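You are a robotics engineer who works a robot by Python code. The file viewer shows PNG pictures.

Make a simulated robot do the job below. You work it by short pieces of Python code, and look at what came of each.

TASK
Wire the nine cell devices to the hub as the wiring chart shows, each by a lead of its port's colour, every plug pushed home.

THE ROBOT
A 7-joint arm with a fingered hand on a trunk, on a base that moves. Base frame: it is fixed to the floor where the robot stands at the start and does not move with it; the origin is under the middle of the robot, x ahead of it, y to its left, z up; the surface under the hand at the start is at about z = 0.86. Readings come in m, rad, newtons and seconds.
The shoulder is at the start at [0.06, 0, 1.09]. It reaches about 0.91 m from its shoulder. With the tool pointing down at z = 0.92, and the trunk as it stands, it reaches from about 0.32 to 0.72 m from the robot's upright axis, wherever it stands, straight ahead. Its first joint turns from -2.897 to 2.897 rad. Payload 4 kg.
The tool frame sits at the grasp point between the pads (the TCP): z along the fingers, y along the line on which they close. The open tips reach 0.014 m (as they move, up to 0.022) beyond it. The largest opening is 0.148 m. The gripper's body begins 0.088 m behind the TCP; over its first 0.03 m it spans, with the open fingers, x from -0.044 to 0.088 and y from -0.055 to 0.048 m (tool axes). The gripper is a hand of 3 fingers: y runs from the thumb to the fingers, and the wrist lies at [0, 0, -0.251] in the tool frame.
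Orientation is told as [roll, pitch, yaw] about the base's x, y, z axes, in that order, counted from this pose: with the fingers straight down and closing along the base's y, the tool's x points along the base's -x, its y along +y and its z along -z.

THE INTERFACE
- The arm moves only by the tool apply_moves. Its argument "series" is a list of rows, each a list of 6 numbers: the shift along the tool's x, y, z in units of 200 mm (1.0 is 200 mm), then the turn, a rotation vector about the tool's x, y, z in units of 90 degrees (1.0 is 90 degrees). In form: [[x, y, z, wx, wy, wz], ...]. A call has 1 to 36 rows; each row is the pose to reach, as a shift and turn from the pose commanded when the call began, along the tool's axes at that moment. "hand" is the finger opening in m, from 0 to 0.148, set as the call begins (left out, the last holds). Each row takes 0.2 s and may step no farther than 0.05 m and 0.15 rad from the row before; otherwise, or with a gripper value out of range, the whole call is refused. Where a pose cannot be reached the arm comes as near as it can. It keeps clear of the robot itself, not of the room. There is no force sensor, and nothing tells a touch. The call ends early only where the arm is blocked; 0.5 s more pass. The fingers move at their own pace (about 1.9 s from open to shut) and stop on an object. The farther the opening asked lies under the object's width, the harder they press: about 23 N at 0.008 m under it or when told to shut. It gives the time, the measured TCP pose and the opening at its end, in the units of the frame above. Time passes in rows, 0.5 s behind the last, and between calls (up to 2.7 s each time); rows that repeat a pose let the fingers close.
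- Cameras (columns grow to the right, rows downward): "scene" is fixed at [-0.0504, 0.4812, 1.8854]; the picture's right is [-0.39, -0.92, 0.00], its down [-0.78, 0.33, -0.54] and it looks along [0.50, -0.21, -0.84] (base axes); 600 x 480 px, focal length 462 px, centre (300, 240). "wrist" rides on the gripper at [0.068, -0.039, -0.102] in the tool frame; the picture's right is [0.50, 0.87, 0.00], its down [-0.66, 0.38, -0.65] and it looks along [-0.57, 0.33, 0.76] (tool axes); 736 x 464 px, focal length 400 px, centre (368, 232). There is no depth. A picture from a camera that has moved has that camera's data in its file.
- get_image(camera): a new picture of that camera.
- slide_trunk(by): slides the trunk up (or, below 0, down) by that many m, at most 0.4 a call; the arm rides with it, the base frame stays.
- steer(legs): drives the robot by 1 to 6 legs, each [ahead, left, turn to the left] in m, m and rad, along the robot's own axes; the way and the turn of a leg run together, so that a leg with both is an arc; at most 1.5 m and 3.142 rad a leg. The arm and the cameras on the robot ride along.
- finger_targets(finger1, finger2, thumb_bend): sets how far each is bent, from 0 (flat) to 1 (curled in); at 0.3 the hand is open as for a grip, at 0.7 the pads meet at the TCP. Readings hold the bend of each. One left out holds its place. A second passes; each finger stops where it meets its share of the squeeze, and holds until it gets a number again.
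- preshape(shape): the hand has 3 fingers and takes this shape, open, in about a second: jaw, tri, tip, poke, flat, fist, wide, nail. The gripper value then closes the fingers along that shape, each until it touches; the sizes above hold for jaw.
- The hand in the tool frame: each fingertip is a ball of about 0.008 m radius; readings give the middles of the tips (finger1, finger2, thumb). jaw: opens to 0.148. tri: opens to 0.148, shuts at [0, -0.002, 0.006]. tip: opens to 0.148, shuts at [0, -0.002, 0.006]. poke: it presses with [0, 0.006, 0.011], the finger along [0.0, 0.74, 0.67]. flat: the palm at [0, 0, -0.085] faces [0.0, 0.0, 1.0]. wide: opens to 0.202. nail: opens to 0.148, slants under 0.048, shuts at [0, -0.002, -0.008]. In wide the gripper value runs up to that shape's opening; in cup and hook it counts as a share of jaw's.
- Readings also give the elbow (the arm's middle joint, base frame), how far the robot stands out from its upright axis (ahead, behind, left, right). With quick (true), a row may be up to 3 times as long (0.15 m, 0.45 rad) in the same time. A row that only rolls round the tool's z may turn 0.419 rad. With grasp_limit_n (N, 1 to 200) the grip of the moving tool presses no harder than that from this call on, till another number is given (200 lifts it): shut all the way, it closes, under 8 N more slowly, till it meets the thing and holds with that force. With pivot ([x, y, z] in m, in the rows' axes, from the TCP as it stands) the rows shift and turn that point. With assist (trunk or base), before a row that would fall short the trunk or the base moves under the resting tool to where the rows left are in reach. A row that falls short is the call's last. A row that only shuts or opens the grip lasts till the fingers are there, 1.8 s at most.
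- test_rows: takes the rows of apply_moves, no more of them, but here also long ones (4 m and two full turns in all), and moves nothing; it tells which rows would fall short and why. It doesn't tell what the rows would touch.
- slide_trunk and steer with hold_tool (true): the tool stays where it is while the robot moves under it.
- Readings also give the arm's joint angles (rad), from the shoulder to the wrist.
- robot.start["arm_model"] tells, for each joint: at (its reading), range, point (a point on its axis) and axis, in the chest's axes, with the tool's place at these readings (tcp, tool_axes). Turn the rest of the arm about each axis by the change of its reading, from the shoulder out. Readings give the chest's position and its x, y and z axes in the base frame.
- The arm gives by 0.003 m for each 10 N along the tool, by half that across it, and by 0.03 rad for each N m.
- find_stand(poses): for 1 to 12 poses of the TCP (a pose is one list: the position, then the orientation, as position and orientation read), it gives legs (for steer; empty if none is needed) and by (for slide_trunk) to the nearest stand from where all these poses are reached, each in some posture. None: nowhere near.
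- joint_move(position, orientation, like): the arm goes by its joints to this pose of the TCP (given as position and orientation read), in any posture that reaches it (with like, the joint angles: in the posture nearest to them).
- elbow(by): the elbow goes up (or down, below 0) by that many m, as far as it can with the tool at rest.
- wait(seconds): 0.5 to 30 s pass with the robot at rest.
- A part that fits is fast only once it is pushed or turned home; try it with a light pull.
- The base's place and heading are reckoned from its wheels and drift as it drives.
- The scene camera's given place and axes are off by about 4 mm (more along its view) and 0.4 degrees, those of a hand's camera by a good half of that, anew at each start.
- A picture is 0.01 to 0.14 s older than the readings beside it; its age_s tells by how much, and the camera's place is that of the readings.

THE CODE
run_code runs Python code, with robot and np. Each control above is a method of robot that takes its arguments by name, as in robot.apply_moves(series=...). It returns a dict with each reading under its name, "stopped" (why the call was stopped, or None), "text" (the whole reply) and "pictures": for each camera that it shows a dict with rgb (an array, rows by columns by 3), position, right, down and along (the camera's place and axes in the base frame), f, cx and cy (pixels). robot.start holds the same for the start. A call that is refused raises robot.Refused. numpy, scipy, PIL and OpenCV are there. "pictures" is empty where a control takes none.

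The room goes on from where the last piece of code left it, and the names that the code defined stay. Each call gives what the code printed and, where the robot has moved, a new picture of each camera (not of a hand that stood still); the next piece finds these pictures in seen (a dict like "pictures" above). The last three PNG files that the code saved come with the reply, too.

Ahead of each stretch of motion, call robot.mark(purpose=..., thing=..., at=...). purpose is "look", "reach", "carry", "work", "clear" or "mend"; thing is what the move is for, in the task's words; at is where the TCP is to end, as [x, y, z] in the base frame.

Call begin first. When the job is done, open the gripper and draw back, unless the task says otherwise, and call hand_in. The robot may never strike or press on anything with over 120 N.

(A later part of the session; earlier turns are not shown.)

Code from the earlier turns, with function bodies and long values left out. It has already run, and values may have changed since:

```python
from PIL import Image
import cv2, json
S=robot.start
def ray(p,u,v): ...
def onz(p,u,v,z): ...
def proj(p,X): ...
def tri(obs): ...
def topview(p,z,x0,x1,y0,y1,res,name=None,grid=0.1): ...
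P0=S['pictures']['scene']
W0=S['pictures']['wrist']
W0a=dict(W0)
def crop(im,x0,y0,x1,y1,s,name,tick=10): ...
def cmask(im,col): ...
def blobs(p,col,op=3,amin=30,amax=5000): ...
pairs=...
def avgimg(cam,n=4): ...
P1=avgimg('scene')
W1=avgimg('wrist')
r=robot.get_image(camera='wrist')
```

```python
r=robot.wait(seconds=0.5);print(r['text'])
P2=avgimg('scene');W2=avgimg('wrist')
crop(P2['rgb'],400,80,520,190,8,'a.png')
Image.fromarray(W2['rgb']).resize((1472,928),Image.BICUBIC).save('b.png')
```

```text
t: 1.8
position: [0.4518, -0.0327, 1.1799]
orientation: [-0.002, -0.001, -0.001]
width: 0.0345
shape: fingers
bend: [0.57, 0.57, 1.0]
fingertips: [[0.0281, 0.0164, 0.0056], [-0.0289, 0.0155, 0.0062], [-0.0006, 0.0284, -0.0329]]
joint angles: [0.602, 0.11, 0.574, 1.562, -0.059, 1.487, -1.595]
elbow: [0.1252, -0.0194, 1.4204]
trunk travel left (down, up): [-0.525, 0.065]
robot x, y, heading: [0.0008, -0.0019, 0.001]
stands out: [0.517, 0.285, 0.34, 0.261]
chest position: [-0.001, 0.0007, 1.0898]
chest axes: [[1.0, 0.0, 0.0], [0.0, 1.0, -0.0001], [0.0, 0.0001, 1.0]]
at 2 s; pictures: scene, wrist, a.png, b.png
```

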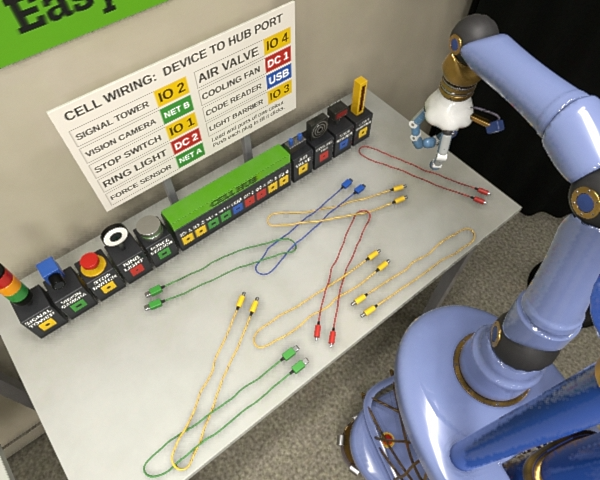

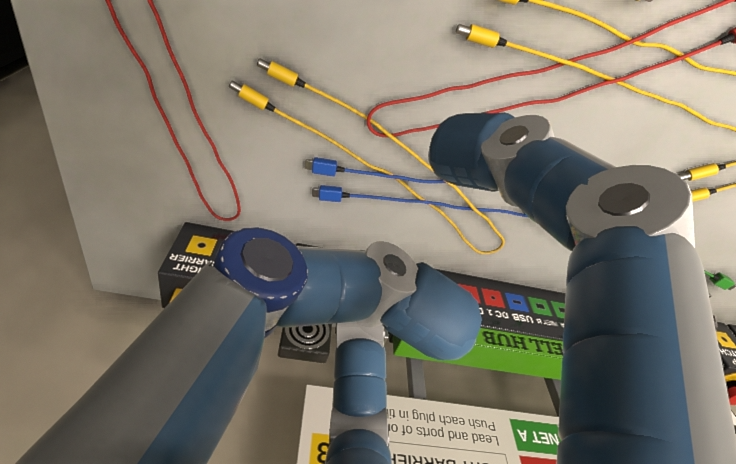

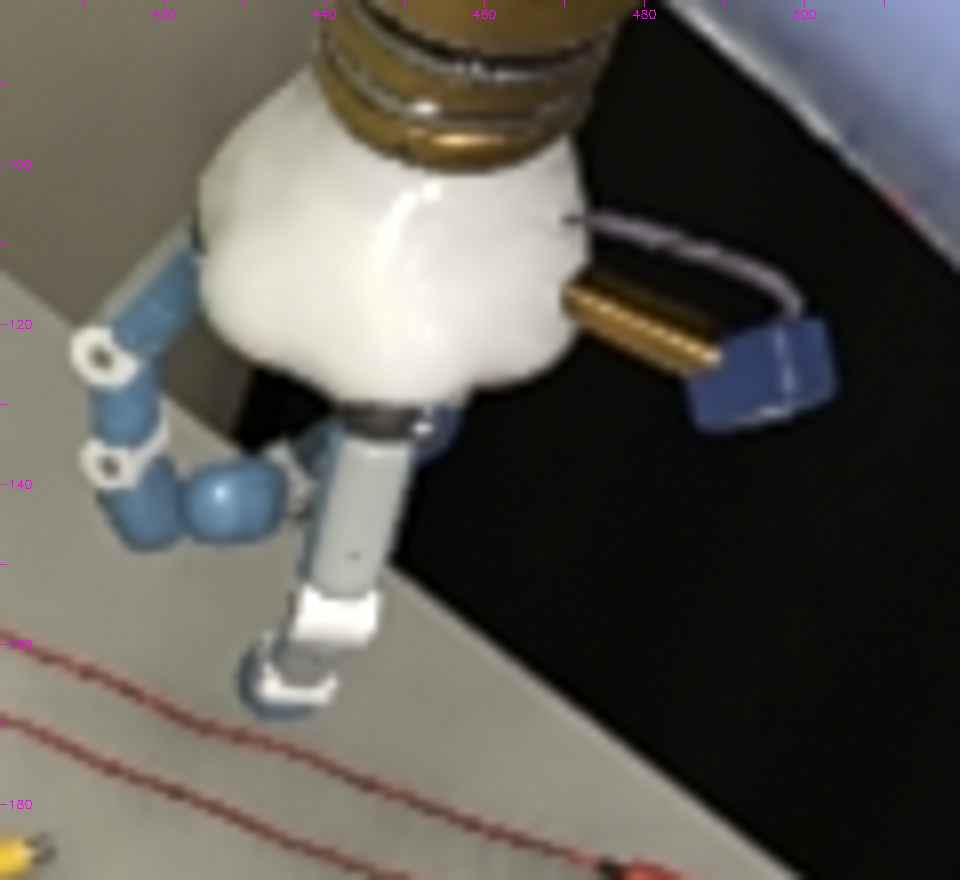

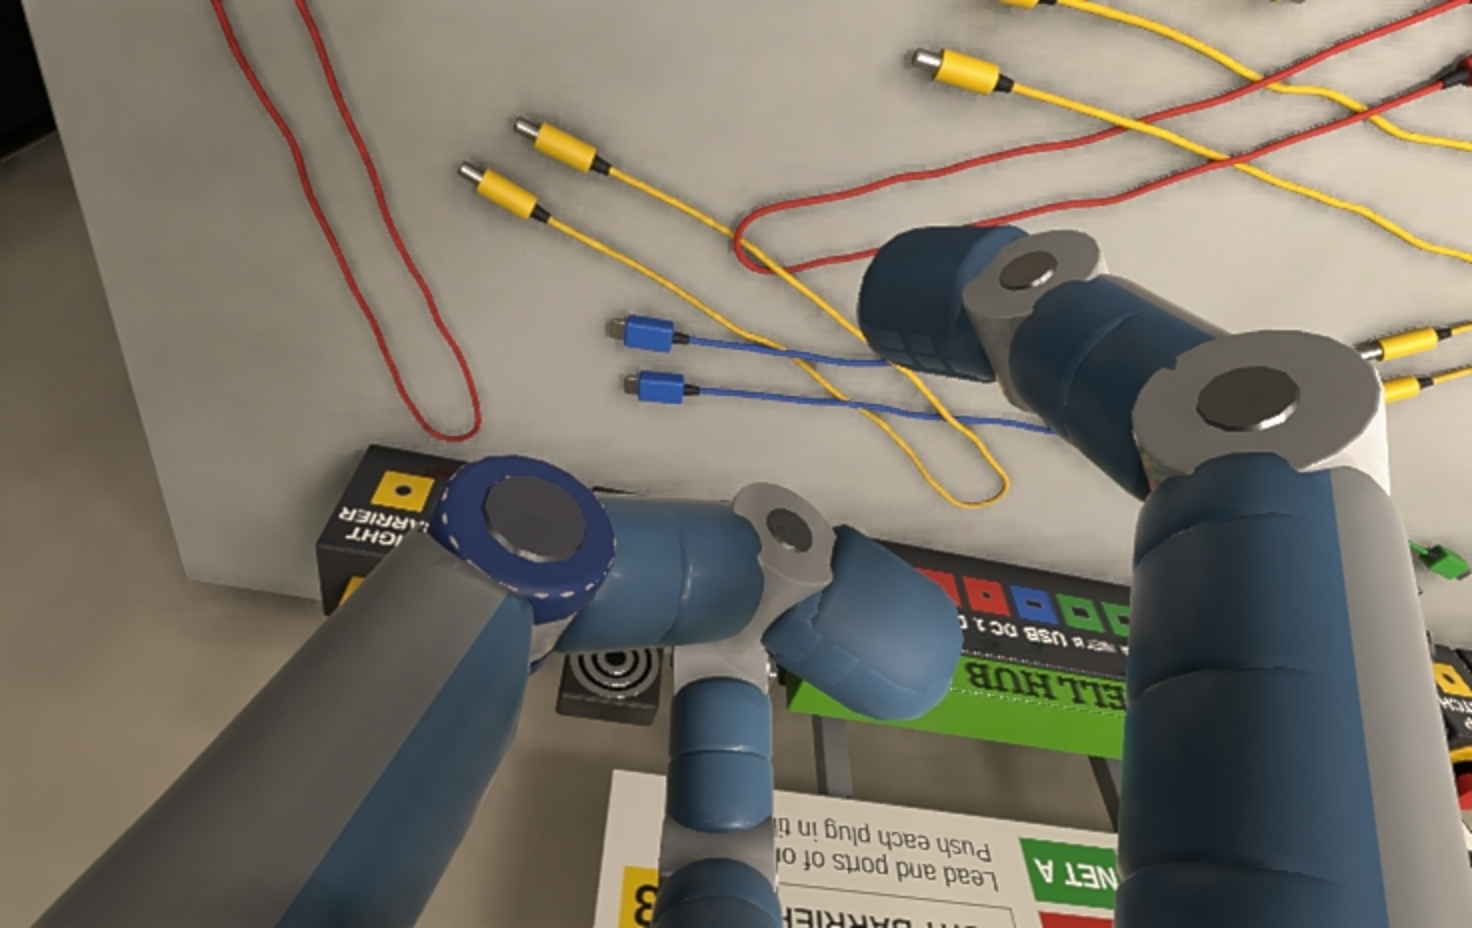

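```python
from scipy.spatial.transform import Rotation as Rot
R0=np.diag([-1.,1,-1])
def Rof(o): return Rot.from_euler('xyz',o).as_matrix()@R0
def oof(R): return Rot.from_matrix(R@R0.T).as_euler('xyz')
Rt=Rof(S['orientation']);pt=np.array(S['position'])
def totool(p,pos,R):
    q=dict(p);q['position']=R.T@(p['position']-pos)
    for k in('right','down','along'):q[k]=R.T@p[k]
    return q
Rt=np.array(S['arm_model']['tool_axes']).T
Wt=totool(W2,pt,Rt);print({k:Wt[k] for k in('position','right','down','along')})
def onplane(p,u,v,n,d):
    o,dd=ray(p,u,v);n=np.array(n,float);return o+dd*(d-o@n)/(dd@n)
e1=np.array([.866,.5,0]);n1=np.array([.5,-.866,0])
for nm,(u,v) in {'f1 PIP .57':(624,199),'f1 DIP .57':(514.5,135),'f1 PIP .52':(625.5,198.5),'f1 DIP .52':(531,124),'f1 DIP .3':(673,77),'f1 PIP .3':(720,192)}.items():
    X=onplane(Wt,u,v,n1,0.009);print(nm,X@e1,X[2])
for nm,(u,v) in {'t PIP 1':(268,258.5),'t DIP 1':(395,265),'t PIP .71':(183,220),'t DIP .71':(322.5,212.5),'t DIP .3':(32,77),'t PIP .3':(0,189)}.items():
    X=onplane(Wt,u,v,[1,0,0],0.009);print(nm,-X[1],X[2])
print(proj(Wt,[[0.0281,0.0164,0.0056],[0,0.0284,-0.0329],[0.0145,0.0084,0.006],[0,-0.02,0.022]]))
```

```text
{'position': array([ 0.068 , -0.0395, -0.0999]), 'right': array([0.4991, 0.8666, 0.0007]), 'down': array([-0.6559,  0.3784, -0.6532]), 'along': array([-0.5663,  0.3254,  0.7573])}
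f1 PIP .57 0.057437001072290966 -0.04202770292189338
f1 DIP .57 0.047244677339076585 -0.007842709657129729
f1 PIP .52 0.0576781033181423 -0.04204295503738114
f1 DIP .52 0.05181654938989233 -0.006453366969190785
f1 DIP .3 0.08001338986960997 -0.013449263151779495
f1 PIP .3 0.0688146127214837 -0.047980331519983065
t PIP 1 0.028734042996017055 -0.042489513612234464
t DIP 1 -0.0022326857981495724 -0.029097794833249604
t PIP .71 0.04605455846167251 -0.04089875956055134
t DIP .71 0.018689388003482337 -0.02108604248934977
t DIP .3 0.08373982203075025 -0.01838859028005349
t PIP .3 0.07112946770935641 -0.04874485042093438
[[462.9519 160.4894]
 [457.7655 327.6148]
 [415.2926 181.4474]
 [318.5008 151.4054]]
at 2 s; pictures: none, as the robot has not moved
```

```python
crop(W0a['rgb'],350,90,520,265,6,'a.png')
crop(W0a['rgb'],490,160,640,270,7,'b.png')
crop(W2['rgb'],440,0,736,110,4,'c.png')
```

```text
at 2 s; pictures: a.png, b.png, c.png
```

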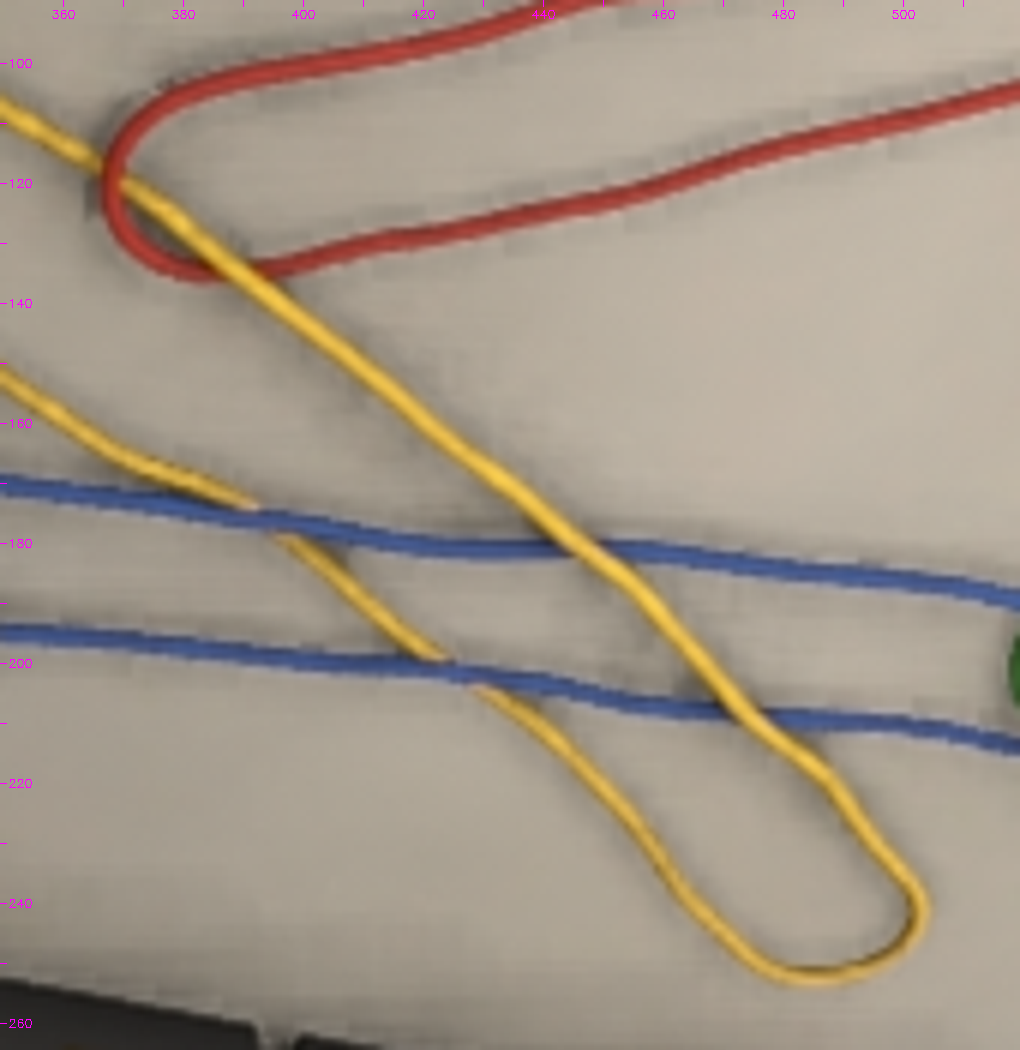

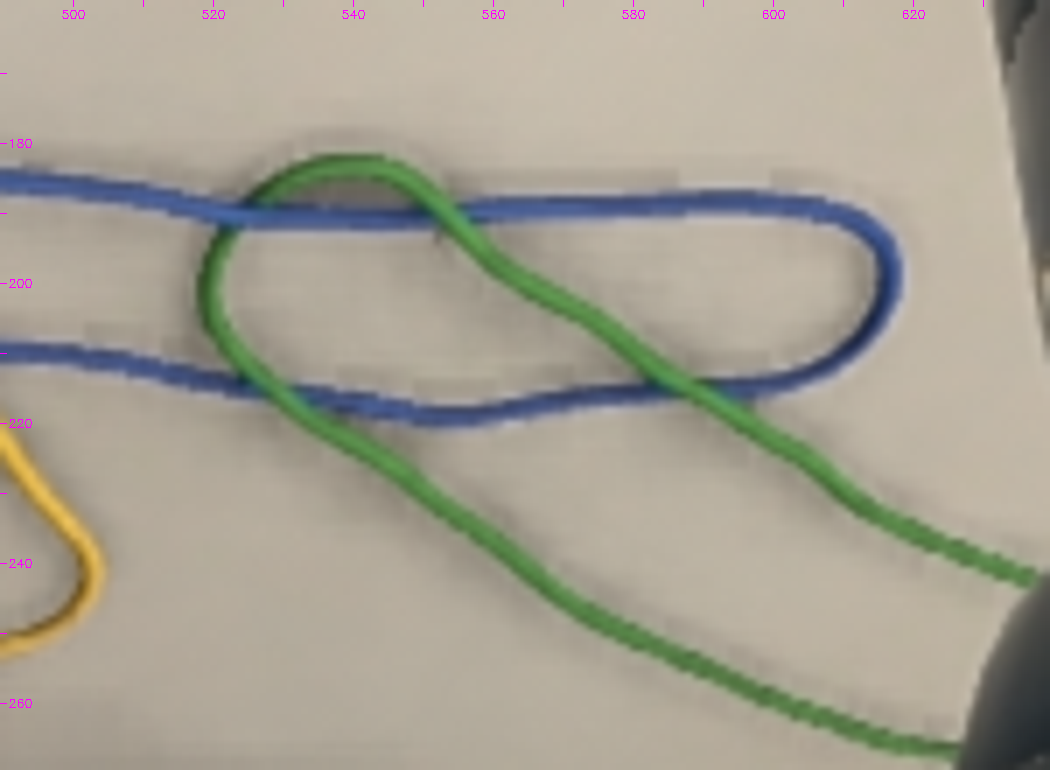

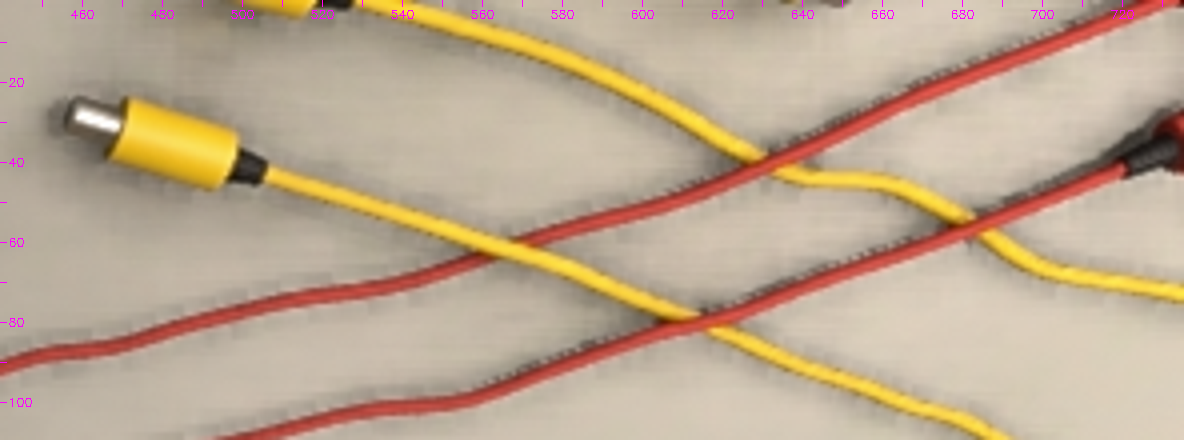

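```python
from scipy.spatial.transform import Slerp
from scipy.interpolate import PchipInterpolator
from scipy.optimize import least_squares
PSI=0.28
def dirv(a): return np.array([np.cos(a),np.sin(a),0.])
U=dirv(PSI);V=dirv(PSI+np.pi/2);Z=np.array([0,0,1.])
TH=np.radians(30)
n0=np.array([np.sqrt(3)/2,.5,0]);s0=np.array([-.5,np.sqrt(3)/2,0]);z0=np.array([0,0,1.])
def Gmat(th=None):
    th=TH if th is None else th
    a=np.cos(th)*n0+np.sin(th)*z0; up=np.sin(th)*n0-np.cos(th)*z0
    return np.stack([a,np.cross(up,a),up],1)   # plug axes (nose,left,up) in the tool
def Rz(a): return Rot.from_euler('z',a).as_matrix()
def Rgrasp(gam,th=None): return Rz(gam)@Gmat(th).T
def pinchpt(side): return -0.5*(side/0.866)*n0+0.006*z0
ST={'r':r}
CMD={'p':np.array(S['position']),'R':Rof(S['orientation'])}
def cur(): return np.array(ST['r']['position']),Rof(ST['r']['orientation'])
def torows(poses,p0,R0_):
    return [list(R0_.T@(p-p0)/0.2)+list(Rot.from_matrix(R0_.T@R).as_rotvec()/(np.pi/2)) for p,R in poses]
def path(wps,p0,R0_,dl=0.046,da=0.14,ease=2,endslow=None):
    # wps: list of (p,R); smooth path through them, rows within the step limits
    P=[p0]+[np.array(w[0],float) for w in wps];Rs=[R0_]+[w[1] for w in wps]
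    s=[0]
    for i in range(1,len(P)):
        a=Rot.from_matrix(Rs[i-1].T@Rs[i]).magnitude()
        s.append(s[-1]+max(np.linalg.norm(P[i]-P[i-1])/dl,a/da,1e-3))
    sp=PchipInterpolator(s,np.array(P)) if len(P)>2 else (lambda t:np.array(P[0])+np.outer(np.array(t)/s[-1],P[1]-P[0]))
    sl=Slerp(s,Rot.from_matrix(np.array(Rs)))
    t=np.linspace(0,s[-1],800);t[-1]=s[-1];pp=sp(t);rr=sl(t)
    c=np.maximum(np.linalg.norm(np.diff(pp,axis=0),axis=1)/dl,(rr[:-1].inv()*rr[1:]).magnitude()/da)
    C=np.r_[0,np.cumsum(c+1e-9)];L=C[-1]
    n=int(np.ceil(L))
    while True:
        w=np.array([min(1,(i+1)/(ease+1),(n-i)/((endslow or ease)+1)) for i in range(n)])
        if w.sum()>=L: break
        n+=1
    tt=np.interp(np.cumsum(w)/w.sum()*L,C,t);tt[-1]=s[-1]
    return list(zip(sp(tt),sl(tt).as_matrix()))
def test(wps):
    rows=torows(wps,CMD['p'],CMD['R']);return robot.test_rows(series=rows)['text']
for nm,(u,v) in {'hub top':(172,223.5),'hub band':(174.5,231),'ST top':(20,322),'hub bot':(182.5,250)}.items():
    print(nm,onplane(P0,u,v,U,0.751))
for nm,(u,v) in {'hub top':(395,353),'hub band':(403.5,315),'hub bot':(399.5,262.5)}.items():
    print(nm,onplane(W0,u,v,U,0.751))
g=np.radians(-91)
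wps=[(np.array([0.50,-0.03,1.10]),Rgrasp(np.radians(60),0.2)),(np.array([0.53,-0.04,1.02]),Rgrasp(np.radians(-20),0.4)),(np.array([0.555,-0.06,0.93]),Rgrasp(g)),(np.array([0.555,-0.074,0.87]),Rgrasp(g)),(np.array([0.6,0.05,0.95]),Rgrasp(-0.6)),(np.array([0.69,0.235,0.90]),Rgrasp(PSI)),(np.array([0.79,-0.09,0.90]),Rgrasp(PSI))]
print(test(wps))
```

```text
hub top [0.6321 0.5193 0.9939]
hub band [0.6317 0.5206 0.9634]
ST top [0.5284 0.8798 0.9686]
hub bot [0.6318 0.5202 0.8755]
hub top [0.7337 0.1661 1.0122]
hub band [0.7296 0.1802 0.9535]
hub bot [0.7295 0.1806 0.8567]
would fall short: row 5, 6 (row 5: joint 7 at its end (1 is at the shoulder); short by 0.076 m and 0.489 rad; another posture of the arm reaches the last pose; with assist the robot looks for a place from which the rows are in reach)
fingertips at the last pose, as now bent (base frame): [[0.82, -0.08, 0.91], [0.787, -0.119, 0.886], [0.793, -0.113, 0.935]]
at 2 s; pictures: scene, wrist
```

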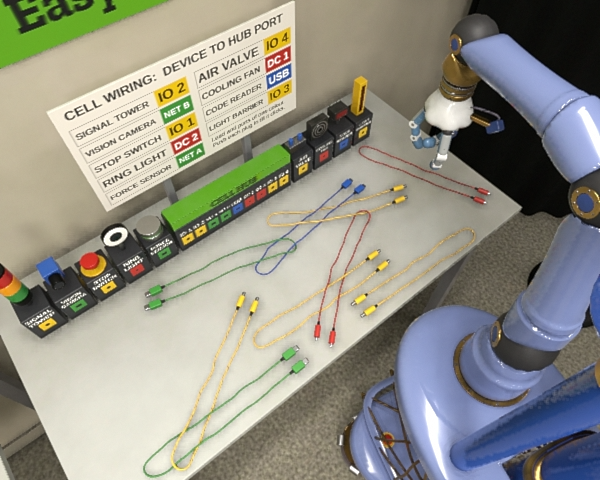

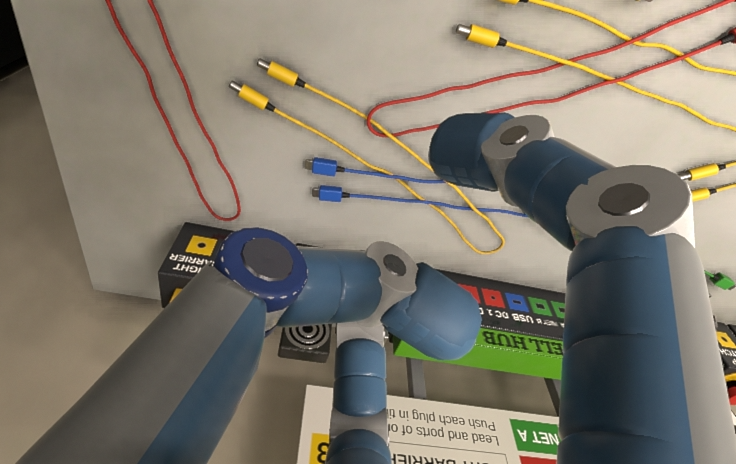

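```python
AM=S['arm_model'];qa=np.array(AM['at']);AP=np.array(AM['point']);AX=np.array(AM['axis']);AX/=np.linalg.norm(AX,axis=1)[:,None];QR=np.array(AM['range'])
def fk(q):
    R=np.eye(3);t=np.zeros(3);pts=[];axs=[]
    for i in range(7):
        pts.append(R@AP[i]+t);axs.append(R@AX[i])
        Ri=Rot.from_rotvec(AX[i]*(q[i]-qa[i])).as_matrix()
        t=t+R@(AP[i]-Ri@AP[i]);R=R@Ri
    return R@np.array(AM['tcp'])+t,R@np.array(AM['tool_axes']).T,np.array(pts),np.array(axs)
def chest(r=None):
    r=r or ST['r'];return np.array(r['chest position']),np.array(r['chest axes']).T
def ikstep(q,p,R,ch=None):
    cp,cR=ch or chest();p=cR.T@(p-cp);R=cR.T@R;q=np.array(q,float)
    for it in range(40):
        pp,RR,pts,axs=fk(q);e=np.r_[p-pp,Rot.from_matrix(R@RR.T).as_rotvec()*0.3]
        if np.linalg.norm(e)<1e-4:break
        J=np.r_[np.cross(axs,pp-pts).T,axs.T*0.3]
        q+=np.clip(J.T@np.linalg.solve(J@J.T+1e-4*np.eye(6),e),-.2,.2)
    return q,np.linalg.norm(e)
def sim(wps,q=None,ch=None,p0=None,R0_=None):
    q=np.array(ST['r']['joint angles']) if q is None else q
    p0=CMD['p'] if p0 is None else p0;R0_=CMD['R'] if R0_ is None else R0_
    for w in wps:
        for p,R in path([w],p0,R0_,ease=0): q,e=ikstep(q,p,R,ch)
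        p0,R0_=w;print(np.round(q,2),round(e,4),'OUT' if ((q<QR[:,0])|(q>QR[:,1])).any() else '')
    return q
sim(wps)
def torows(poses,p0,R0_):
    out=[];prev=np.zeros(3)
    for p,R in poses:
        v=Rot.from_matrix(R0_.T@R).as_rotvec();a=np.linalg.norm(v)
        if a>1e-6:
            v2=v/a*(a-2*np.pi)
            if np.linalg.norm(v2-prev)<np.linalg.norm(v-prev): v=v2
        prev=v;out.append([float(x) for x in np.r_[R0_.T@(p-p0)/0.2,v/(np.pi/2)]])
    return out
print(np.array(torows(wps,CMD['p'],CMD['R'])))
print(test(wps))
```

```text
[ 0.52  0.22  0.41  1.68  0.11  1.18 -0.16] 0.0 
[ 0.18  0.19  0.18  2.02 -0.3   0.57  1.61] 0.0 
[-0.25  0.67 -0.16  1.63 -0.51  0.99  3.06] 0.0 OUT
[-0.23  0.78 -0.18  1.65 -0.53  0.86  3.11] 0.0 OUT
[-0.25  0.51  0.02  1.83 -0.78  0.59  2.53] 0.0 
[-0.1   0.88  0.44  1.42 -0.81  0.48  1.72] 0.0 
[ 0.52  1.2   0.81  0.92 -0.67  0.76  0.83] 0.0001 
[[-0.2406  0.0145  0.3997 -0.137   0.0382  0.9958]
 [-0.3902 -0.0345  0.8    -0.341  -0.1572  1.853 ]
 [-0.5149 -0.1335  1.2503 -0.3852 -0.6832  2.5331]
 [-0.5147 -0.2029  1.5504 -0.3852 -0.6832  2.5331]
 [-0.7394  0.4165  1.1494 -0.4477 -0.2802  1.9772]
 [-1.1883  1.3425  1.398  -0.418  -0.0492  1.4465]
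 [-1.6899 -0.282   1.4018 -0.418  -0.0492  1.4465]]
every row is in reach
fingertips at the last pose, as now bent (base frame): [[0.82, -0.08, 0.91], [0.787, -0.119, 0.886], [0.793, -0.113, 0.935]]
at 2 s; pictures: scene, wrist
```

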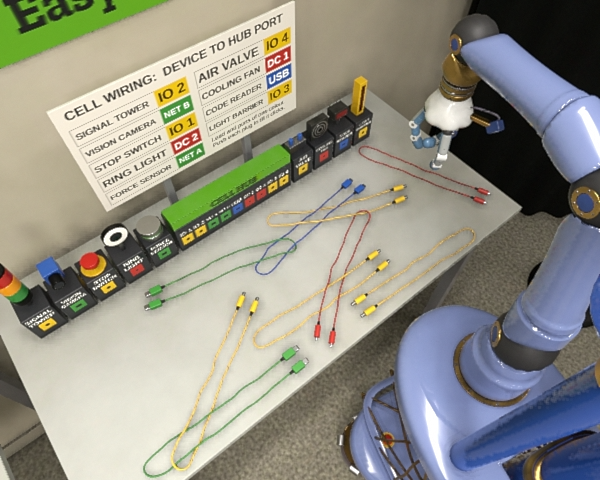

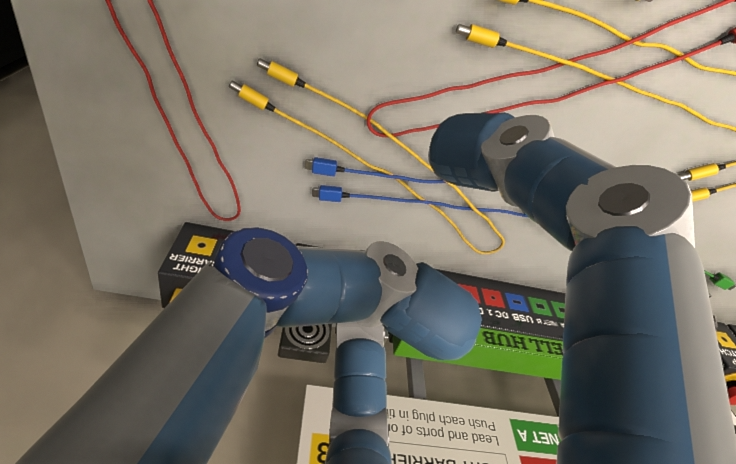

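```python
LOG=[]
def upd(r,show=False):
    ST['r']=r
    if r.get('stopped'): print('STOPPED',r['stopped'])
    if show: print(r['text'])
    return r
def brief():
    r=ST['r'];p,R=cur()
    print('t',r['t'],'p',p,'err mm',np.round((p-CMD['p'])*1e3,1),'rot',np.round(Rot.from_matrix(R@CMD['R'].T).as_rotvec(),3),'q',np.round(r['joint angles'],2),'chest',r['chest position'],'bend',r['bend'],'tips',r['fingertips'])
def run(poses,**kw):
    for i in range(0,len(poses),36):
        seg=poses[i:i+36]
        r=upd(robot.apply_moves(series=torows(seg,CMD['p'],CMD['R']),**kw))
        CMD['p'],CMD['R']=np.array(seg[-1][0]),seg[-1][1]
        p,R=cur()
        if r.get('stopped') or np.linalg.norm(p-CMD['p'])>0.012: print(r['text']);raise RuntimeError('short')
    brief();return r
def go(wps,**kw):
    ex={k:kw.pop(k) for k in list(kw) if k in('dl','da','ease','endslow')}
    return run(path(wps,CMD['p'],CMD['R'],**ex),**kw)
def snap(tag,n=3):
    w=avgimg('wrist',n);p,R=cur();w['tp']=p;w['tR']=R;w['tag']=tag;w['r']={k:v for k,v in ST['r'].items() if k not in('pictures',)};LOG.append(w);return w
def bof(side): return 0.3+(0.082-side/0.866)/0.185
W2['tp'],W2['tR']=cur();W2['tag']='start2';W0a['tp'],W0a['tR']=cur();W0a['tag']='start';LOG+= [W0a,W2]
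robot.mark(purpose='reach',thing='yellow lead plug (for IO 3)',at=[0.555,-0.066,0.87])
upd(robot.finger_targets(finger2=0.6,thumb_bend=0.6))
go([(np.array([0.51,-0.04,1.07]),Rgrasp(np.radians(50),0.25))])
w=snap('mid1')
```

```text
t 6.6 p [ 0.5108 -0.0394  1.0696] err mm [ 0.8  0.6 -0.4] rot [ 0.005 -0.001  0.001] q [ 0.51  0.23  0.35  1.77  0.17  1.03 -0.08] chest [-0.0009, 0.0006, 1.0898] bend [0.57, 0.6, 0.6] tips [[0.0281, 0.0164, 0.0056], [-0.0229, 0.0139, 0.006], [-0.0001, -0.0264, 0.0059]]
at 7 s; pictures: scene, wrist
```

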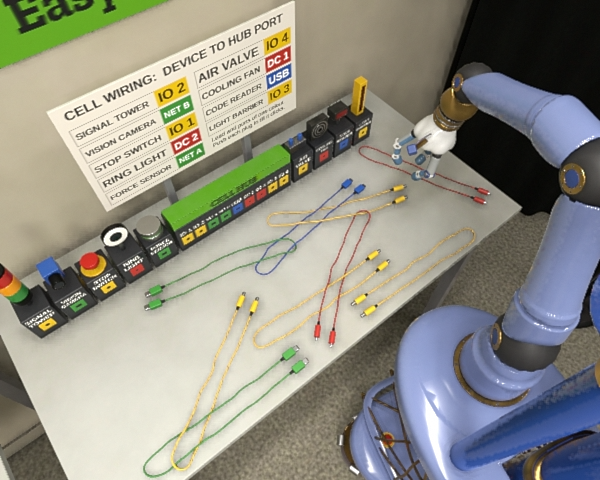

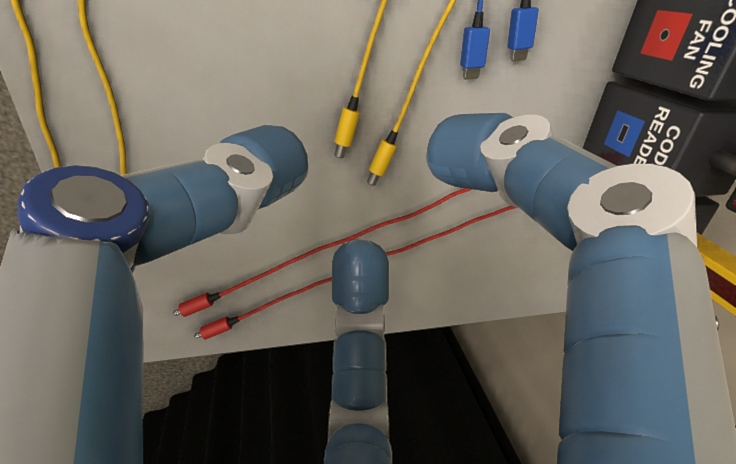

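```python
upd(robot.finger_targets(finger1=1.0,finger2=0.62,thumb_bend=0.62))
go([(np.array([0.54,-0.045,0.99]),Rgrasp(np.radians(-15),0.45))])
w=snap('mid2');Image.fromarray(w['rgb']).save('a.png')
go([(np.array([0.555,-0.062,0.92]),Rgrasp(np.radians(-90)))])
w=snap('preY2')
```

```text
t 10.5 p [ 0.5402 -0.0438  0.9905] err mm [0.2 1.2 0.5] rot [ 0.002 -0.002  0.003] q [ 0.04  0.23 -0.    2.09 -0.24  0.39  1.46] chest [-0.001, 0.0007, 1.0898] bend [1.0, 0.62, 0.63] tips [[-0.0188, -0.0108, -0.0445], [-0.0206, 0.01, 0.0061], [-0.0002, -0.015, -0.0004]]
t 13.4 p [ 0.5553 -0.0605  0.9193] err mm [ 0.3  1.5 -0.7] rot [0.003 0.001 0.002] q [-0.48  0.73 -0.5   1.65 -0.25  0.89  2.87] chest [0.0007, -0.0003, 1.0904] bend [1.0, 0.62, 0.63] tips [[-0.0188, -0.0108, -0.0445], [-0.0206, 0.01, 0.0061], [-0.0002, -0.015, -0.0004]]
at 13 s; pictures: scene, wrist, a.png
```

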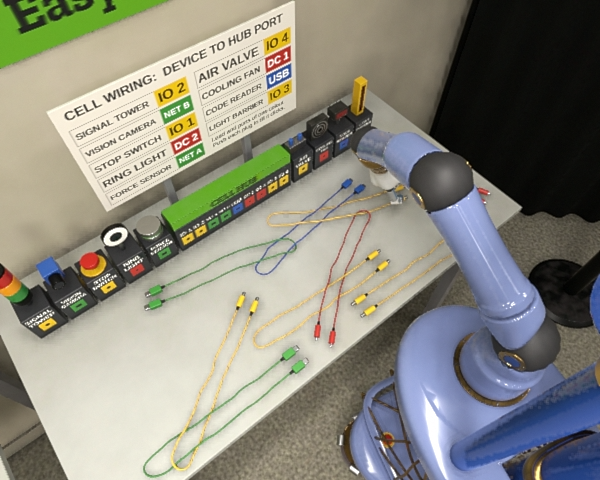

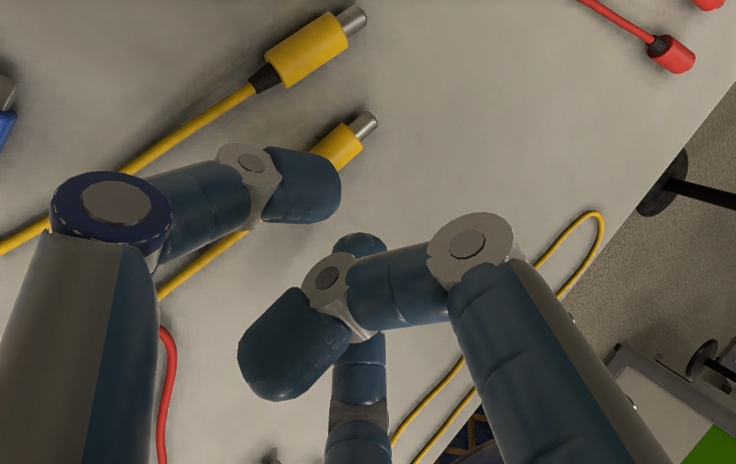

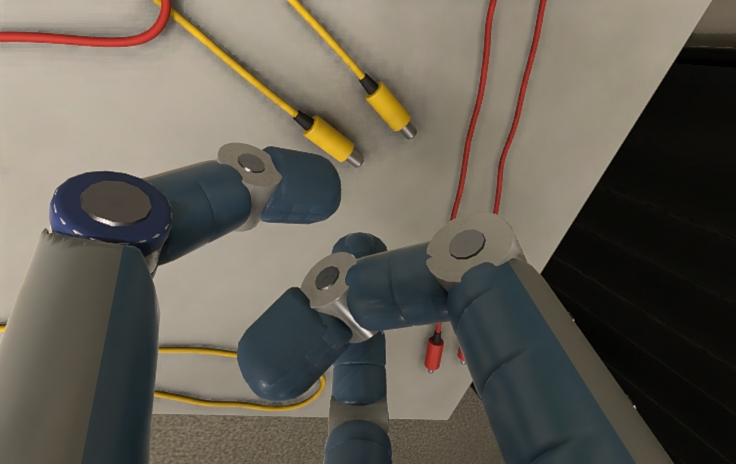

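```python
def score(im,col):
    f=im.astype(np.float32);R,G,B=f[...,0],f[...,1],f[...,2]
    if col=='y': return np.minimum((R-B)/(R+B+20)-0.30,(G/(R+1)-0.55))
    if col=='r': return (R-np.maximum(G,B))/(R+np.maximum(G,B)+20)-0.22
    if col=='b': return np.minimum((B-R)/(B+R+20)-0.22,(B-G)/(B+G+20)-0.15)
    if col=='g': return (G-np.maximum(R,B))/(G+np.maximum(R,B)+20)-0.09
def contour(p,col,uv,rad=70,n=80,op=0):
    u,v=int(uv[0]),int(uv[1]);H,Wd=p['rgb'].shape[:2]
    x0,y0,x1,y1=max(0,u-rad),max(0,v-rad),min(Wd,u+rad),min(H,v+rad)
    if x1-x0<5 or y1-y0<5: return None
    s=cv2.resize(score(p['rgb'][y0:y1,x0:x1],col),None,fx=4,fy=4,interpolation=cv2.INTER_LINEAR)
    m=(s>0).astype(np.uint8)
    if op: m=cv2.morphologyEx(m,cv2.MORPH_OPEN,cv2.getStructuringElement(cv2.MORPH_ELLIPSE,(op*4+1,op*4+1)))
    cs,_=cv2.findContours(m,cv2.RETR_EXTERNAL,cv2.CHAIN_APPROX_NONE)
    cs=[c for c in cs if cv2.contourArea(c)>200]
    if not cs: return None
    c=max(cs,key=lambda c:cv2.pointPolygonTest(c,(float((uv[0]-x0)*4),float((uv[1]-y0)*4)),True))[:,0,:].astype(float)
    c=c[(c[:,0]>2)&(c[:,1]>2)&(c[:,0]<s.shape[1]-3)&(c[:,1]<s.shape[0]-3)]
    c=c[np.linspace(0,len(c)-1,min(n,len(c))).astype(int)]
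    return (c+0.5)/4+[x0,y0]     # continuous pixel coordinates
def hulld(pts,c):
    idx=cv2.convexHull(pts.astype(np.float32),returnPoints=False)[:,0];h=pts[idx]
    e=np.roll(h,-1,0)-h;L=np.linalg.norm(e,axis=1);k=L>1e-6;nn=np.stack([e[k,1],-e[k,0]],1)/L[k,None];h=h[k]
    if ((h-h.mean(0))*nn).sum()<0: nn=-nn
    return (c@nn.T-(h*nn).sum(1)).max(1)
ang=np.linspace(0,2*np.pi,36,endpoint=False)
def cyl(a0,a1,rad): return np.array([[a,rad*np.cos(t),rad*np.sin(t)] for a in(a0,a1) for t in ang])
def box(a0,a1,w,h,bev=0):
    if not bev: return np.array([[a,s*w/2,t*h/2] for a in(a0,a1) for s in(-1,1) for t in(-1,1)])
    return np.array([[a+i*bev*(k!=0),s*(w/2-bev*(k!=1)),t*(h/2-bev*(k!=2))] for a,i in((a0,1),(a1,-1)) for s in(-1,1) for t in(-1,1) for k in range(3)])
CAM={'x':np.zeros(6)}
c0=np.array([0.068,-0.039,-0.102])
Wt0=totool(LOG[-1],LOG[-1]['tp'],LOG[-1]['tR'])
for w in LOG: q=totool(w,w['tp'],w['tR']);print(w['tag'],q['position'],q['right'],q['along'])
Cn=np.mean([[totool(w,w['tp'],w['tR'])[k] for k in('right','down','along')] for w in LOG[1:]],0).T
uu,_,vv=np.linalg.svd(Cn);Cn=uu@vv
cn=np.mean([totool(w,w['tp'],w['tR'])['position'] for w in LOG[1:]],0)
def wc(w,x=None):
    x=CAM['x'] if x is None else x
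    C=np.stack([w['right'],w['down'],w['along']],1);uu,_,vv=np.linalg.svd(C);C=uu@vv
    q=dict(w);q['position']=w['position']+C@x[:3];C=C@Rot.from_rotvec(x[3:6]).as_matrix()
    q['right'],q['down'],q['along']=C.T;return q
for w in LOG:
    print(w['tag'],[ (c,[tuple(map(float,b)) for b in blobs(w,c,7,100,6000)]) for c in 'yrb'])
```

```text
start [ 0.0679 -0.0397 -0.0998] [ 0.4995  0.8664 -0.0015] [-0.5659  0.3275  0.7566]
start2 [ 0.068  -0.0398 -0.0998] [ 0.4994  0.8664 -0.0015] [-0.5659  0.3274  0.7567]
mid1 [ 0.0665 -0.0411 -0.102 ] [0.4996 0.8662 0.0001] [-0.5676  0.3273  0.7553]
mid2 [ 0.0678 -0.0393 -0.1015] [0.4992 0.8665 0.0012] [-0.5662  0.3252  0.7574]
preY2 [ 0.0682 -0.0377 -0.1011] [0.4988 0.8668 0.0026] [-0.5686  0.3249  0.7558]
start [('y', [(483.4, 35.9, 478.0), (282.0, 73.5, 424.0), (252.9, 96.6, 385.0), (201.1, 245.3, 407.0), (370.9, 275.6, 340.0), (417.8, 284.1, 320.0), (443.4, 288.9, 303.0), (167.7, 339.0, 2952.0), (585.0, 314.5, 245.0), (605.0, 317.5, 184.0), (317.6, 444.7, 341.0)]), ('r', [(316.8, 266.1, 402.0), (468.4, 293.5, 315.0), (492.4, 297.6, 303.0), (241.7, 327.9, 406.0)]), ('b', [(324.0, 166.5, 331.0), (37.2, 203.4, 1704.0), (329.9, 193.2, 304.0), (260.2, 256.0, 409.0), (516.1, 302.0, 266.0)])]
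start2 [('y', [(483.5, 36.0, 477.0), (282.1, 73.6, 423.0), (253.0, 96.6, 385.0), (703.9, 170.9, 303.0), (700.3, 193.5, 167.0), (201.1, 245.2, 415.0), (724.6, 339.8, 184.0), (316.4, 445.6, 304.0)]), ('r', [(492.4, 297.6, 301.0)]), ('b', [(324.0, 166.5, 330.0), (330.1, 193.4, 296.0), (264.4, 261.8, 4025.0), (275.0, 303.4, 115.0), (516.1, 302.0, 263.0)])]
mid1 [('y', [(346.1, 127.2, 640.0), (381.8, 157.9, 545.0), (717.4, 258.7, 1021.0)]), ('r', [(665.5, 33.8, 1674.0), (193.8, 304.8, 382.0), (214.1, 328.1, 351.0)]), ('b', [(522.3, 28.0, 1007.0), (474.6, 47.1, 950.0), (623.7, 132.7, 1102.0), (74.1, 211.9, 2665.0), (27.4, 224.7, 122.0)])]
mid2 [('y', [(388.4, 108.2, 1040.0), (329.3, 140.5, 1049.0)]), ('r', [(93.5, 34.6, 1762.0), (432.9, 355.9, 351.0)]), ('b', [])]
preY2 [('y', [(310.3, 50.4, 2795.0), (238.1, 98.0, 111.0), (156.7, 152.0, 593.0), (342.2, 147.9, 1001.0), (24.3, 236.1, 511.0)]), ('r', [(620.3, 21.1, 610.0), (707.9, 4.7, 158.0), (676.1, 57.8, 801.0), (165.4, 393.7, 1216.0)]), ('b', [])]
at 13 s; pictures: none, as the robot has not moved
```

```python
r_old=ST['r']
print(r_old['pictures']['wrist']['position'],LOG[-1]['position'],seen['wrist']['position'])
upd(robot.finger_targets(finger2=0.615,thumb_bend=0.615));brief()
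w=snap('preY2b');q=totool(w,w['tp'],w['tR']);print(w['position'],q['position'],q['right'],q['along'])
for w in LOG[2:]:
    pp,RR,_,_=fk(w['r']['joint angles']);cp,cR=chest(w['r']);pp=cp+cR@pp;RR=cR@RR
    q=totool(w,pp,RR);print(w['tag'],pp,w['tp'],q['position'],w['r']['robot x, y, heading'],cp)
```

```text
Traceback (most recent call last):
  File "code16", line 3, in <module>
    print(r_old['pictures']['wrist']['position'],LOG[-1]['position'],seen['wrist']['position'])
          ~~~~~~~~~~~~~~~~~^^^^^^^^^
KeyError: 'wrist'
at 13 s; pictures: none, as the robot has not moved
```

```python
upd(robot.finger_targets(finger2=0.615,thumb_bend=0.615));brief()
w=snap('preY2b');q=totool(w,w['tp'],w['tR']);print(w['position'],LOG[-2]['position'],q['position'],q['right'],q['along'])
for w in LOG[2:]:
    pp,RR,_,_=fk(w['r']['joint angles']);cp,cR=chest(w['r']);pp=cp+cR@pp;RR=cR@RR
    q=totool(w,pp,RR);print(w['tag'],pp,w['tp'],q['position'],w['r']['robot x, y, heading'],cp)
```

```text
t 14.2 p [ 0.5554 -0.0605  0.9193] err mm [ 0.4  1.5 -0.7] rot [ 0.004 -0.001  0.005] q [-0.48  0.73 -0.5   1.65 -0.25  0.89  2.87] chest [0.0007, -0.0003, 1.0903] bend [1.0, 0.61, 0.62] tips [[-0.0188, -0.0108, -0.0445], [-0.0213, 0.011, 0.0062], [0.0, -0.0177, -0.001]]
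[ 0.6221 -0.0449  1.027 ] [ 0.6221 -0.045   1.027 ] [ 0.0682 -0.0378 -0.101 ] [0.4985 0.867  0.0008] [-0.5684  0.3261  0.7553]
mid1 [ 0.5093 -0.0383  1.0708] [ 0.5108 -0.0394  1.0696] [ 0.0655 -0.0394 -0.1009] [0.0008, -0.0019, 0.001] [-0.0009  0.0006  1.0898]
mid2 [ 0.5398 -0.0427  0.9908] [ 0.5402 -0.0438  0.9905] [ 0.068  -0.0383 -0.1008] [0.0008, -0.0019, 0.001] [-0.001   0.0007  1.0898]
preY2 [ 0.5559 -0.0601  0.9194] [ 0.5553 -0.0605  0.9193] [ 0.0679 -0.037  -0.101 ] [0.0008, -0.0019, 0.001] [ 0.0007 -0.0003  1.0904]
preY2b [ 0.5558 -0.0605  0.9194] [ 0.5554 -0.0605  0.9193] [ 0.0678 -0.0373 -0.1011] [0.0008, -0.0019, 0.001] [ 0.0007 -0.0003  1.0903]
at 14 s; pictures: scene, wrist
```

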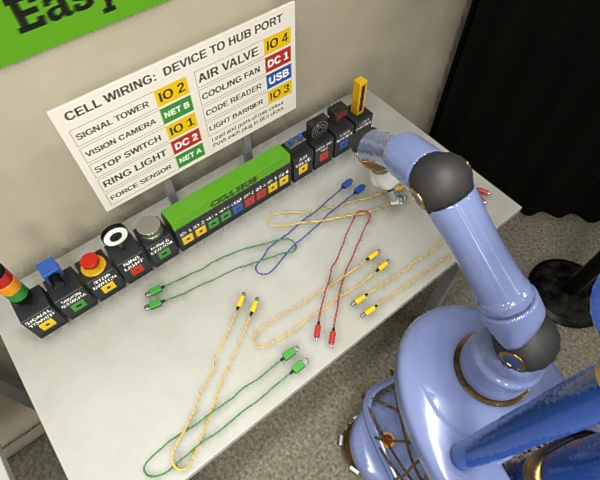

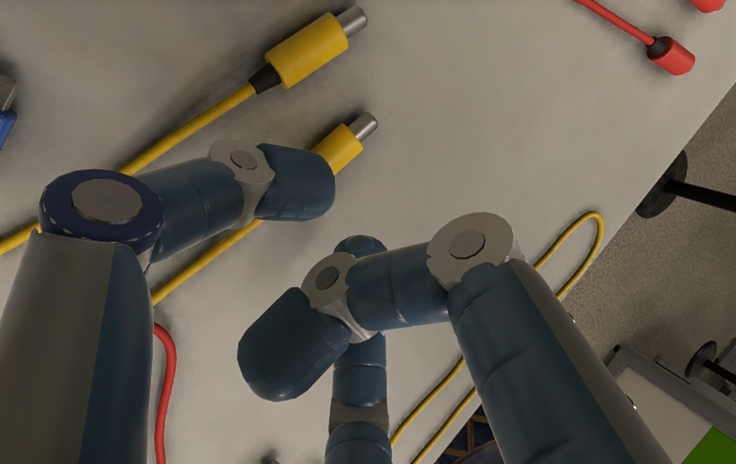

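```python
VW={w['tag']:w for w in LOG}
obs={'Y1':('y',{'start':(253,96.6),'mid1':(381.8,157.9),'mid2':(388.4,108.2),'preY2':(310,50)}),
'Y2':('y',{'start':(282,73.5),'mid1':(346,127),'mid2':(329,140.5),'preY2':(342,148)}),
'Y3':('y',{'start':(483.4,36)}),
'B1':('b',{'start':(330,193),'mid1':(522,25)}),'B2':('b',{'start':(324,166.5),'mid1':(474.6,47)}),
'R1':('r',{'mid1':(214,328)}),'R2':('r',{'mid1':(193.8,304.8),'mid2':(433,356),'preY2':(676,58)}),
'CF':('r',{'start':(317,266),'mid1':(675,25)}),'CR':('b',{'start':(255,250),'mid1':(630,122)})}
CT={}
for k,(c,d) in obs.items():
    for t,uv in d.items(): CT[k,t]=contour(VW[t],c,uv,op=5 if k[0]=='B' else 0)
init={'Y1':[.5945,-.092,-1.6],'Y2':[.555,-.074,-1.55],'Y3':[.43,.077,-1.3],'B1':[.667,.034,-1.15],'B2':[.635,.01,-1.2],'R1':[.5,-.31,-2.3],'R2':[.48,-.277,-2.3],'CF':[.764,.064,.9],'CR':[.786,-.01,.9]}
tags=['start','mid1','mid2','preY2'];keys=list(init)
def model(k,v,g):
    zt,Ly,Dy,Lr,Dr,Lb,Wb,Hb,sq,psi=g
    if k in('CF','CR'): return box(0,1e-4,sq,sq)@Rz(psi).T+v
    if k[0]=='Y': m=cyl(-Ly/2,Ly/2,Dy/2);h=Dy/2
    if k[0]=='R': m=cyl(-Lr/2,Lr/2,Dr/2);h=Dr/2
    if k[0]=='B': m=box(-Lb/2,Lb/2,Wb,Hb,0.001);h=Hb/2
    return m@Rz(v[2]).T+[v[0],v[1],zt+h]
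def unp(x): return x[:6],x[6:30].reshape(4,6),x[30:40],dict(zip(keys,x[40:].reshape(-1,3)))
def res(x,det=False):
    cx,pv,g,V_=unp(x);out=[cx[:3]/0.003*3,cx[3:]/0.005*3,(pv[:,:3]/0.0007*3).ravel(),(pv[:,3:]/0.0015*3).ravel(),[(g[9]-.28)/.01]]
    cams={t:wc(VW[t],cx+pv[i]) for i,t in enumerate(tags)}
    for (k,t),c in CT.items():
        d=hulld(proj(cams[t],model(k,V_[k],g)),c)
        if det: print(k,t,np.round(np.percentile(d,[10,50,90]),2))
        out.append(np.sign(d)*np.sqrt(np.log1p((d/SC)**2))*SC*2)
    return np.concatenate(out)
x=np.r_[np.zeros(30),[.86,.028,.013,.026,.012,.027,.018,.01,.032,.28],np.array([init[k] for k in keys]).ravel()]
for SC in(20,3,0.7): x=least_squares(res,x,x_scale=0.001,diff_step=None,max_nfev=30).x
res(x,True);cx,pv,g,V_=unp(x);print(cx,pv,g,V_,sep='\n')
```

```text
Y1 start [-0.25 -0.02  1.24]
Y1 mid1 [-0.55 -0.07  0.19]
Y1 mid2 [-1.28 -0.2   0.04]
Y1 preY2 [-1.6   0.25  1.52]
Y2 start [-0.36 -0.12  1.35]
Y2 mid1 [-0.61 -0.1   0.18]
Y2 mid2 [-1.06  0.12  0.54]
Y2 preY2 [-9.99  0.61  1.4 ]
Y3 start [-1.16 -0.35  0.27]
B1 start [-0.56 -0.16  0.32]
B1 mid1 [-0.2   0.13  0.34]
B2 start [-0.47 -0.14  0.28]
B2 mid1 [-0.17  0.05  0.25]
R1 mid1 [-0.24  7.14 13.47]
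R2 mid1 [-3.29 -0.08  8.97]
R2 mid2 [-2.94  0.43  6.81]
R2 preY2 [-9.79 -0.19  1.06]
CF start [0.01 0.41 0.91]
CF mid1 [-0.24  0.06  0.27]
CR start [-0.28  0.05  0.29]
CR mid1 [-0.5  -0.2  -0.01]
[ 0.0038  0.0012  0.0022  0.0006 -0.0012  0.0027]
[[ 0.0001  0.0004 -0.0004 -0.0014 -0.     -0.0001]
 [-0.     -0.0006  0.0008  0.0007 -0.0003 -0.0007]
 [-0.0001  0.0002  0.0001 -0.0002 -0.0016  0.002 ]
 [ 0.0002  0.     -0.0003  0.001   0.0018 -0.0009]]
[ 0.8616  0.0279  0.0145 12.897  -0.0145  0.0273  0.0159  0.0104  0.0314  0.2767]
{'Y1': array([ 0.5895, -0.0885, -1.6509]), 'Y2': array([ 0.5519, -0.0709, -1.5415]), 'Y3': array([ 0.4238,  0.0823, -1.3143]), 'B1': array([ 0.6621,  0.0375, -1.1644]), 'B2': array([ 0.6305,  0.0137, -1.2298]), 'R1': array([-0.118 , -0.7907, -2.4975]), 'R2': array([ 5.6027,  3.6007, -2.4944]), 'CF': array([0.754 , 0.0663, 0.9025]), 'CR': array([ 0.7777, -0.0065,  0.8985])}
at 14 s; pictures: none, as the robot has not moved
```

```python
x[33]=.026;x[34]=.012
for k,uv in(('R1',(214,328)),('R2',(193.8,304.8))):
    i=40+3*keys.index(k);x[i:i+2]=onz(wc(VW['mid1'],x[:6]),uv[0]+.5,uv[1]+.5,0.867)[:2];x[i+2]=-2.3
for t,k in(('mid1','R1'),('mid1','R2'),('mid2','R2')): CT[k,t]=contour(VW[t],'r',obs[k][1][t],op=5)
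for SC in(2,0.7): x=least_squares(res,x,x_scale=0.001,max_nfev=40).x
res(x,True);cx,pv,g,V_=unp(x);print(cx,pv,g,V_,sep='\n')
def drawhull(im,pts,x0,y0,s,col=(255,0,255)):
    h=cv2.convexHull((((pts-[x0,y0])*s-0.5)*16).astype(np.int32));cv2.polylines(im,[h],True,col,1,cv2.LINE_AA,4)
def gam_(im,g=0.7): return (255*(im/255.)**g).astype(np.uint8)
for nm,t,(x0,y0,x1,y1) in(('a.png','preY2',(200,0,440,260)),('b.png','mid1',(300,0,560,200))):
    im=crop(gam_(VW[t]['rgb']),x0,y0,x1,y1,4,None);c=wc(VW[t],cx+pv[tags.index(t)])
    for k in('Y1','Y2','B1','B2'): drawhull(im,proj(c,model(k,V_[k],g)),x0,y0,4)
    Image.fromarray(im).save(nm)
```

```text
Y1 start [-0.2   0.02  1.32]
Y1 mid1 [-0.47 -0.    0.27]
Y1 mid2 [-1.14 -0.21  0.04]
Y1 preY2 [-1.81  0.19  1.13]
Y2 start [-0.4  -0.06  1.53]
Y2 mid1 [-0.55 -0.03  0.4 ]
Y2 mid2 [-0.93  0.1   0.65]
Y2 preY2 [-9.82  0.44  1.73]
Y3 start [-1.07 -0.34  0.33]
B1 start [-0.57 -0.16  0.3 ]
B1 mid1 [-0.2   0.13  0.32]
B2 start [-0.45 -0.12  0.27]
B2 mid1 [-0.16  0.06  0.27]
R1 mid1 [-0.19  0.01  0.18]
R2 mid1 [-0.36 -0.01  0.24]
R2 mid2 [-2.32 -0.06  0.12]
R2 preY2 [-7.71 -0.05  0.61]
CF start [0.03 0.51 0.83]
CF mid1 [-0.22  0.06  0.27]
CR start [-0.29  0.07  0.26]
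CR mid1 [-0.43 -0.18 -0.05]
[ 0.0042  0.0005  0.0033 -0.0013 -0.0012 -0.0011]
[[-0.0001  0.0003 -0.     -0.0008 -0.0002 -0.0001]
 [ 0.0001 -0.0004 -0.0001  0.0004 -0.0002  0.0003]
 [-0.      0.0002  0.0002  0.0002 -0.     -0.0003]
 [ 0.0002 -0.0001  0.0001  0.0001  0.0003 -0.    ]]
[0.8631 0.0275 0.0144 0.0255 0.0135 0.0271 0.0158 0.0104 0.0312 0.28  ]
{'Y1': array([ 0.5894, -0.0881, -1.6456]), 'Y2': array([ 0.5521, -0.0708, -1.536 ]), 'Y3': array([ 0.4242,  0.081 , -1.3125]), 'B1': array([ 0.6612,  0.0372, -1.1594]), 'B2': array([ 0.6299,  0.0136, -1.2269]), 'R1': array([ 0.4849, -0.3001, -2.4888]), 'R2': array([ 0.463 , -0.2718, -2.4843]), 'CF': array([0.752 , 0.066 , 0.9042]), 'CR': array([ 0.7758, -0.0061,  0.9003])}
at 14 s; pictures: a.png, b.png
```

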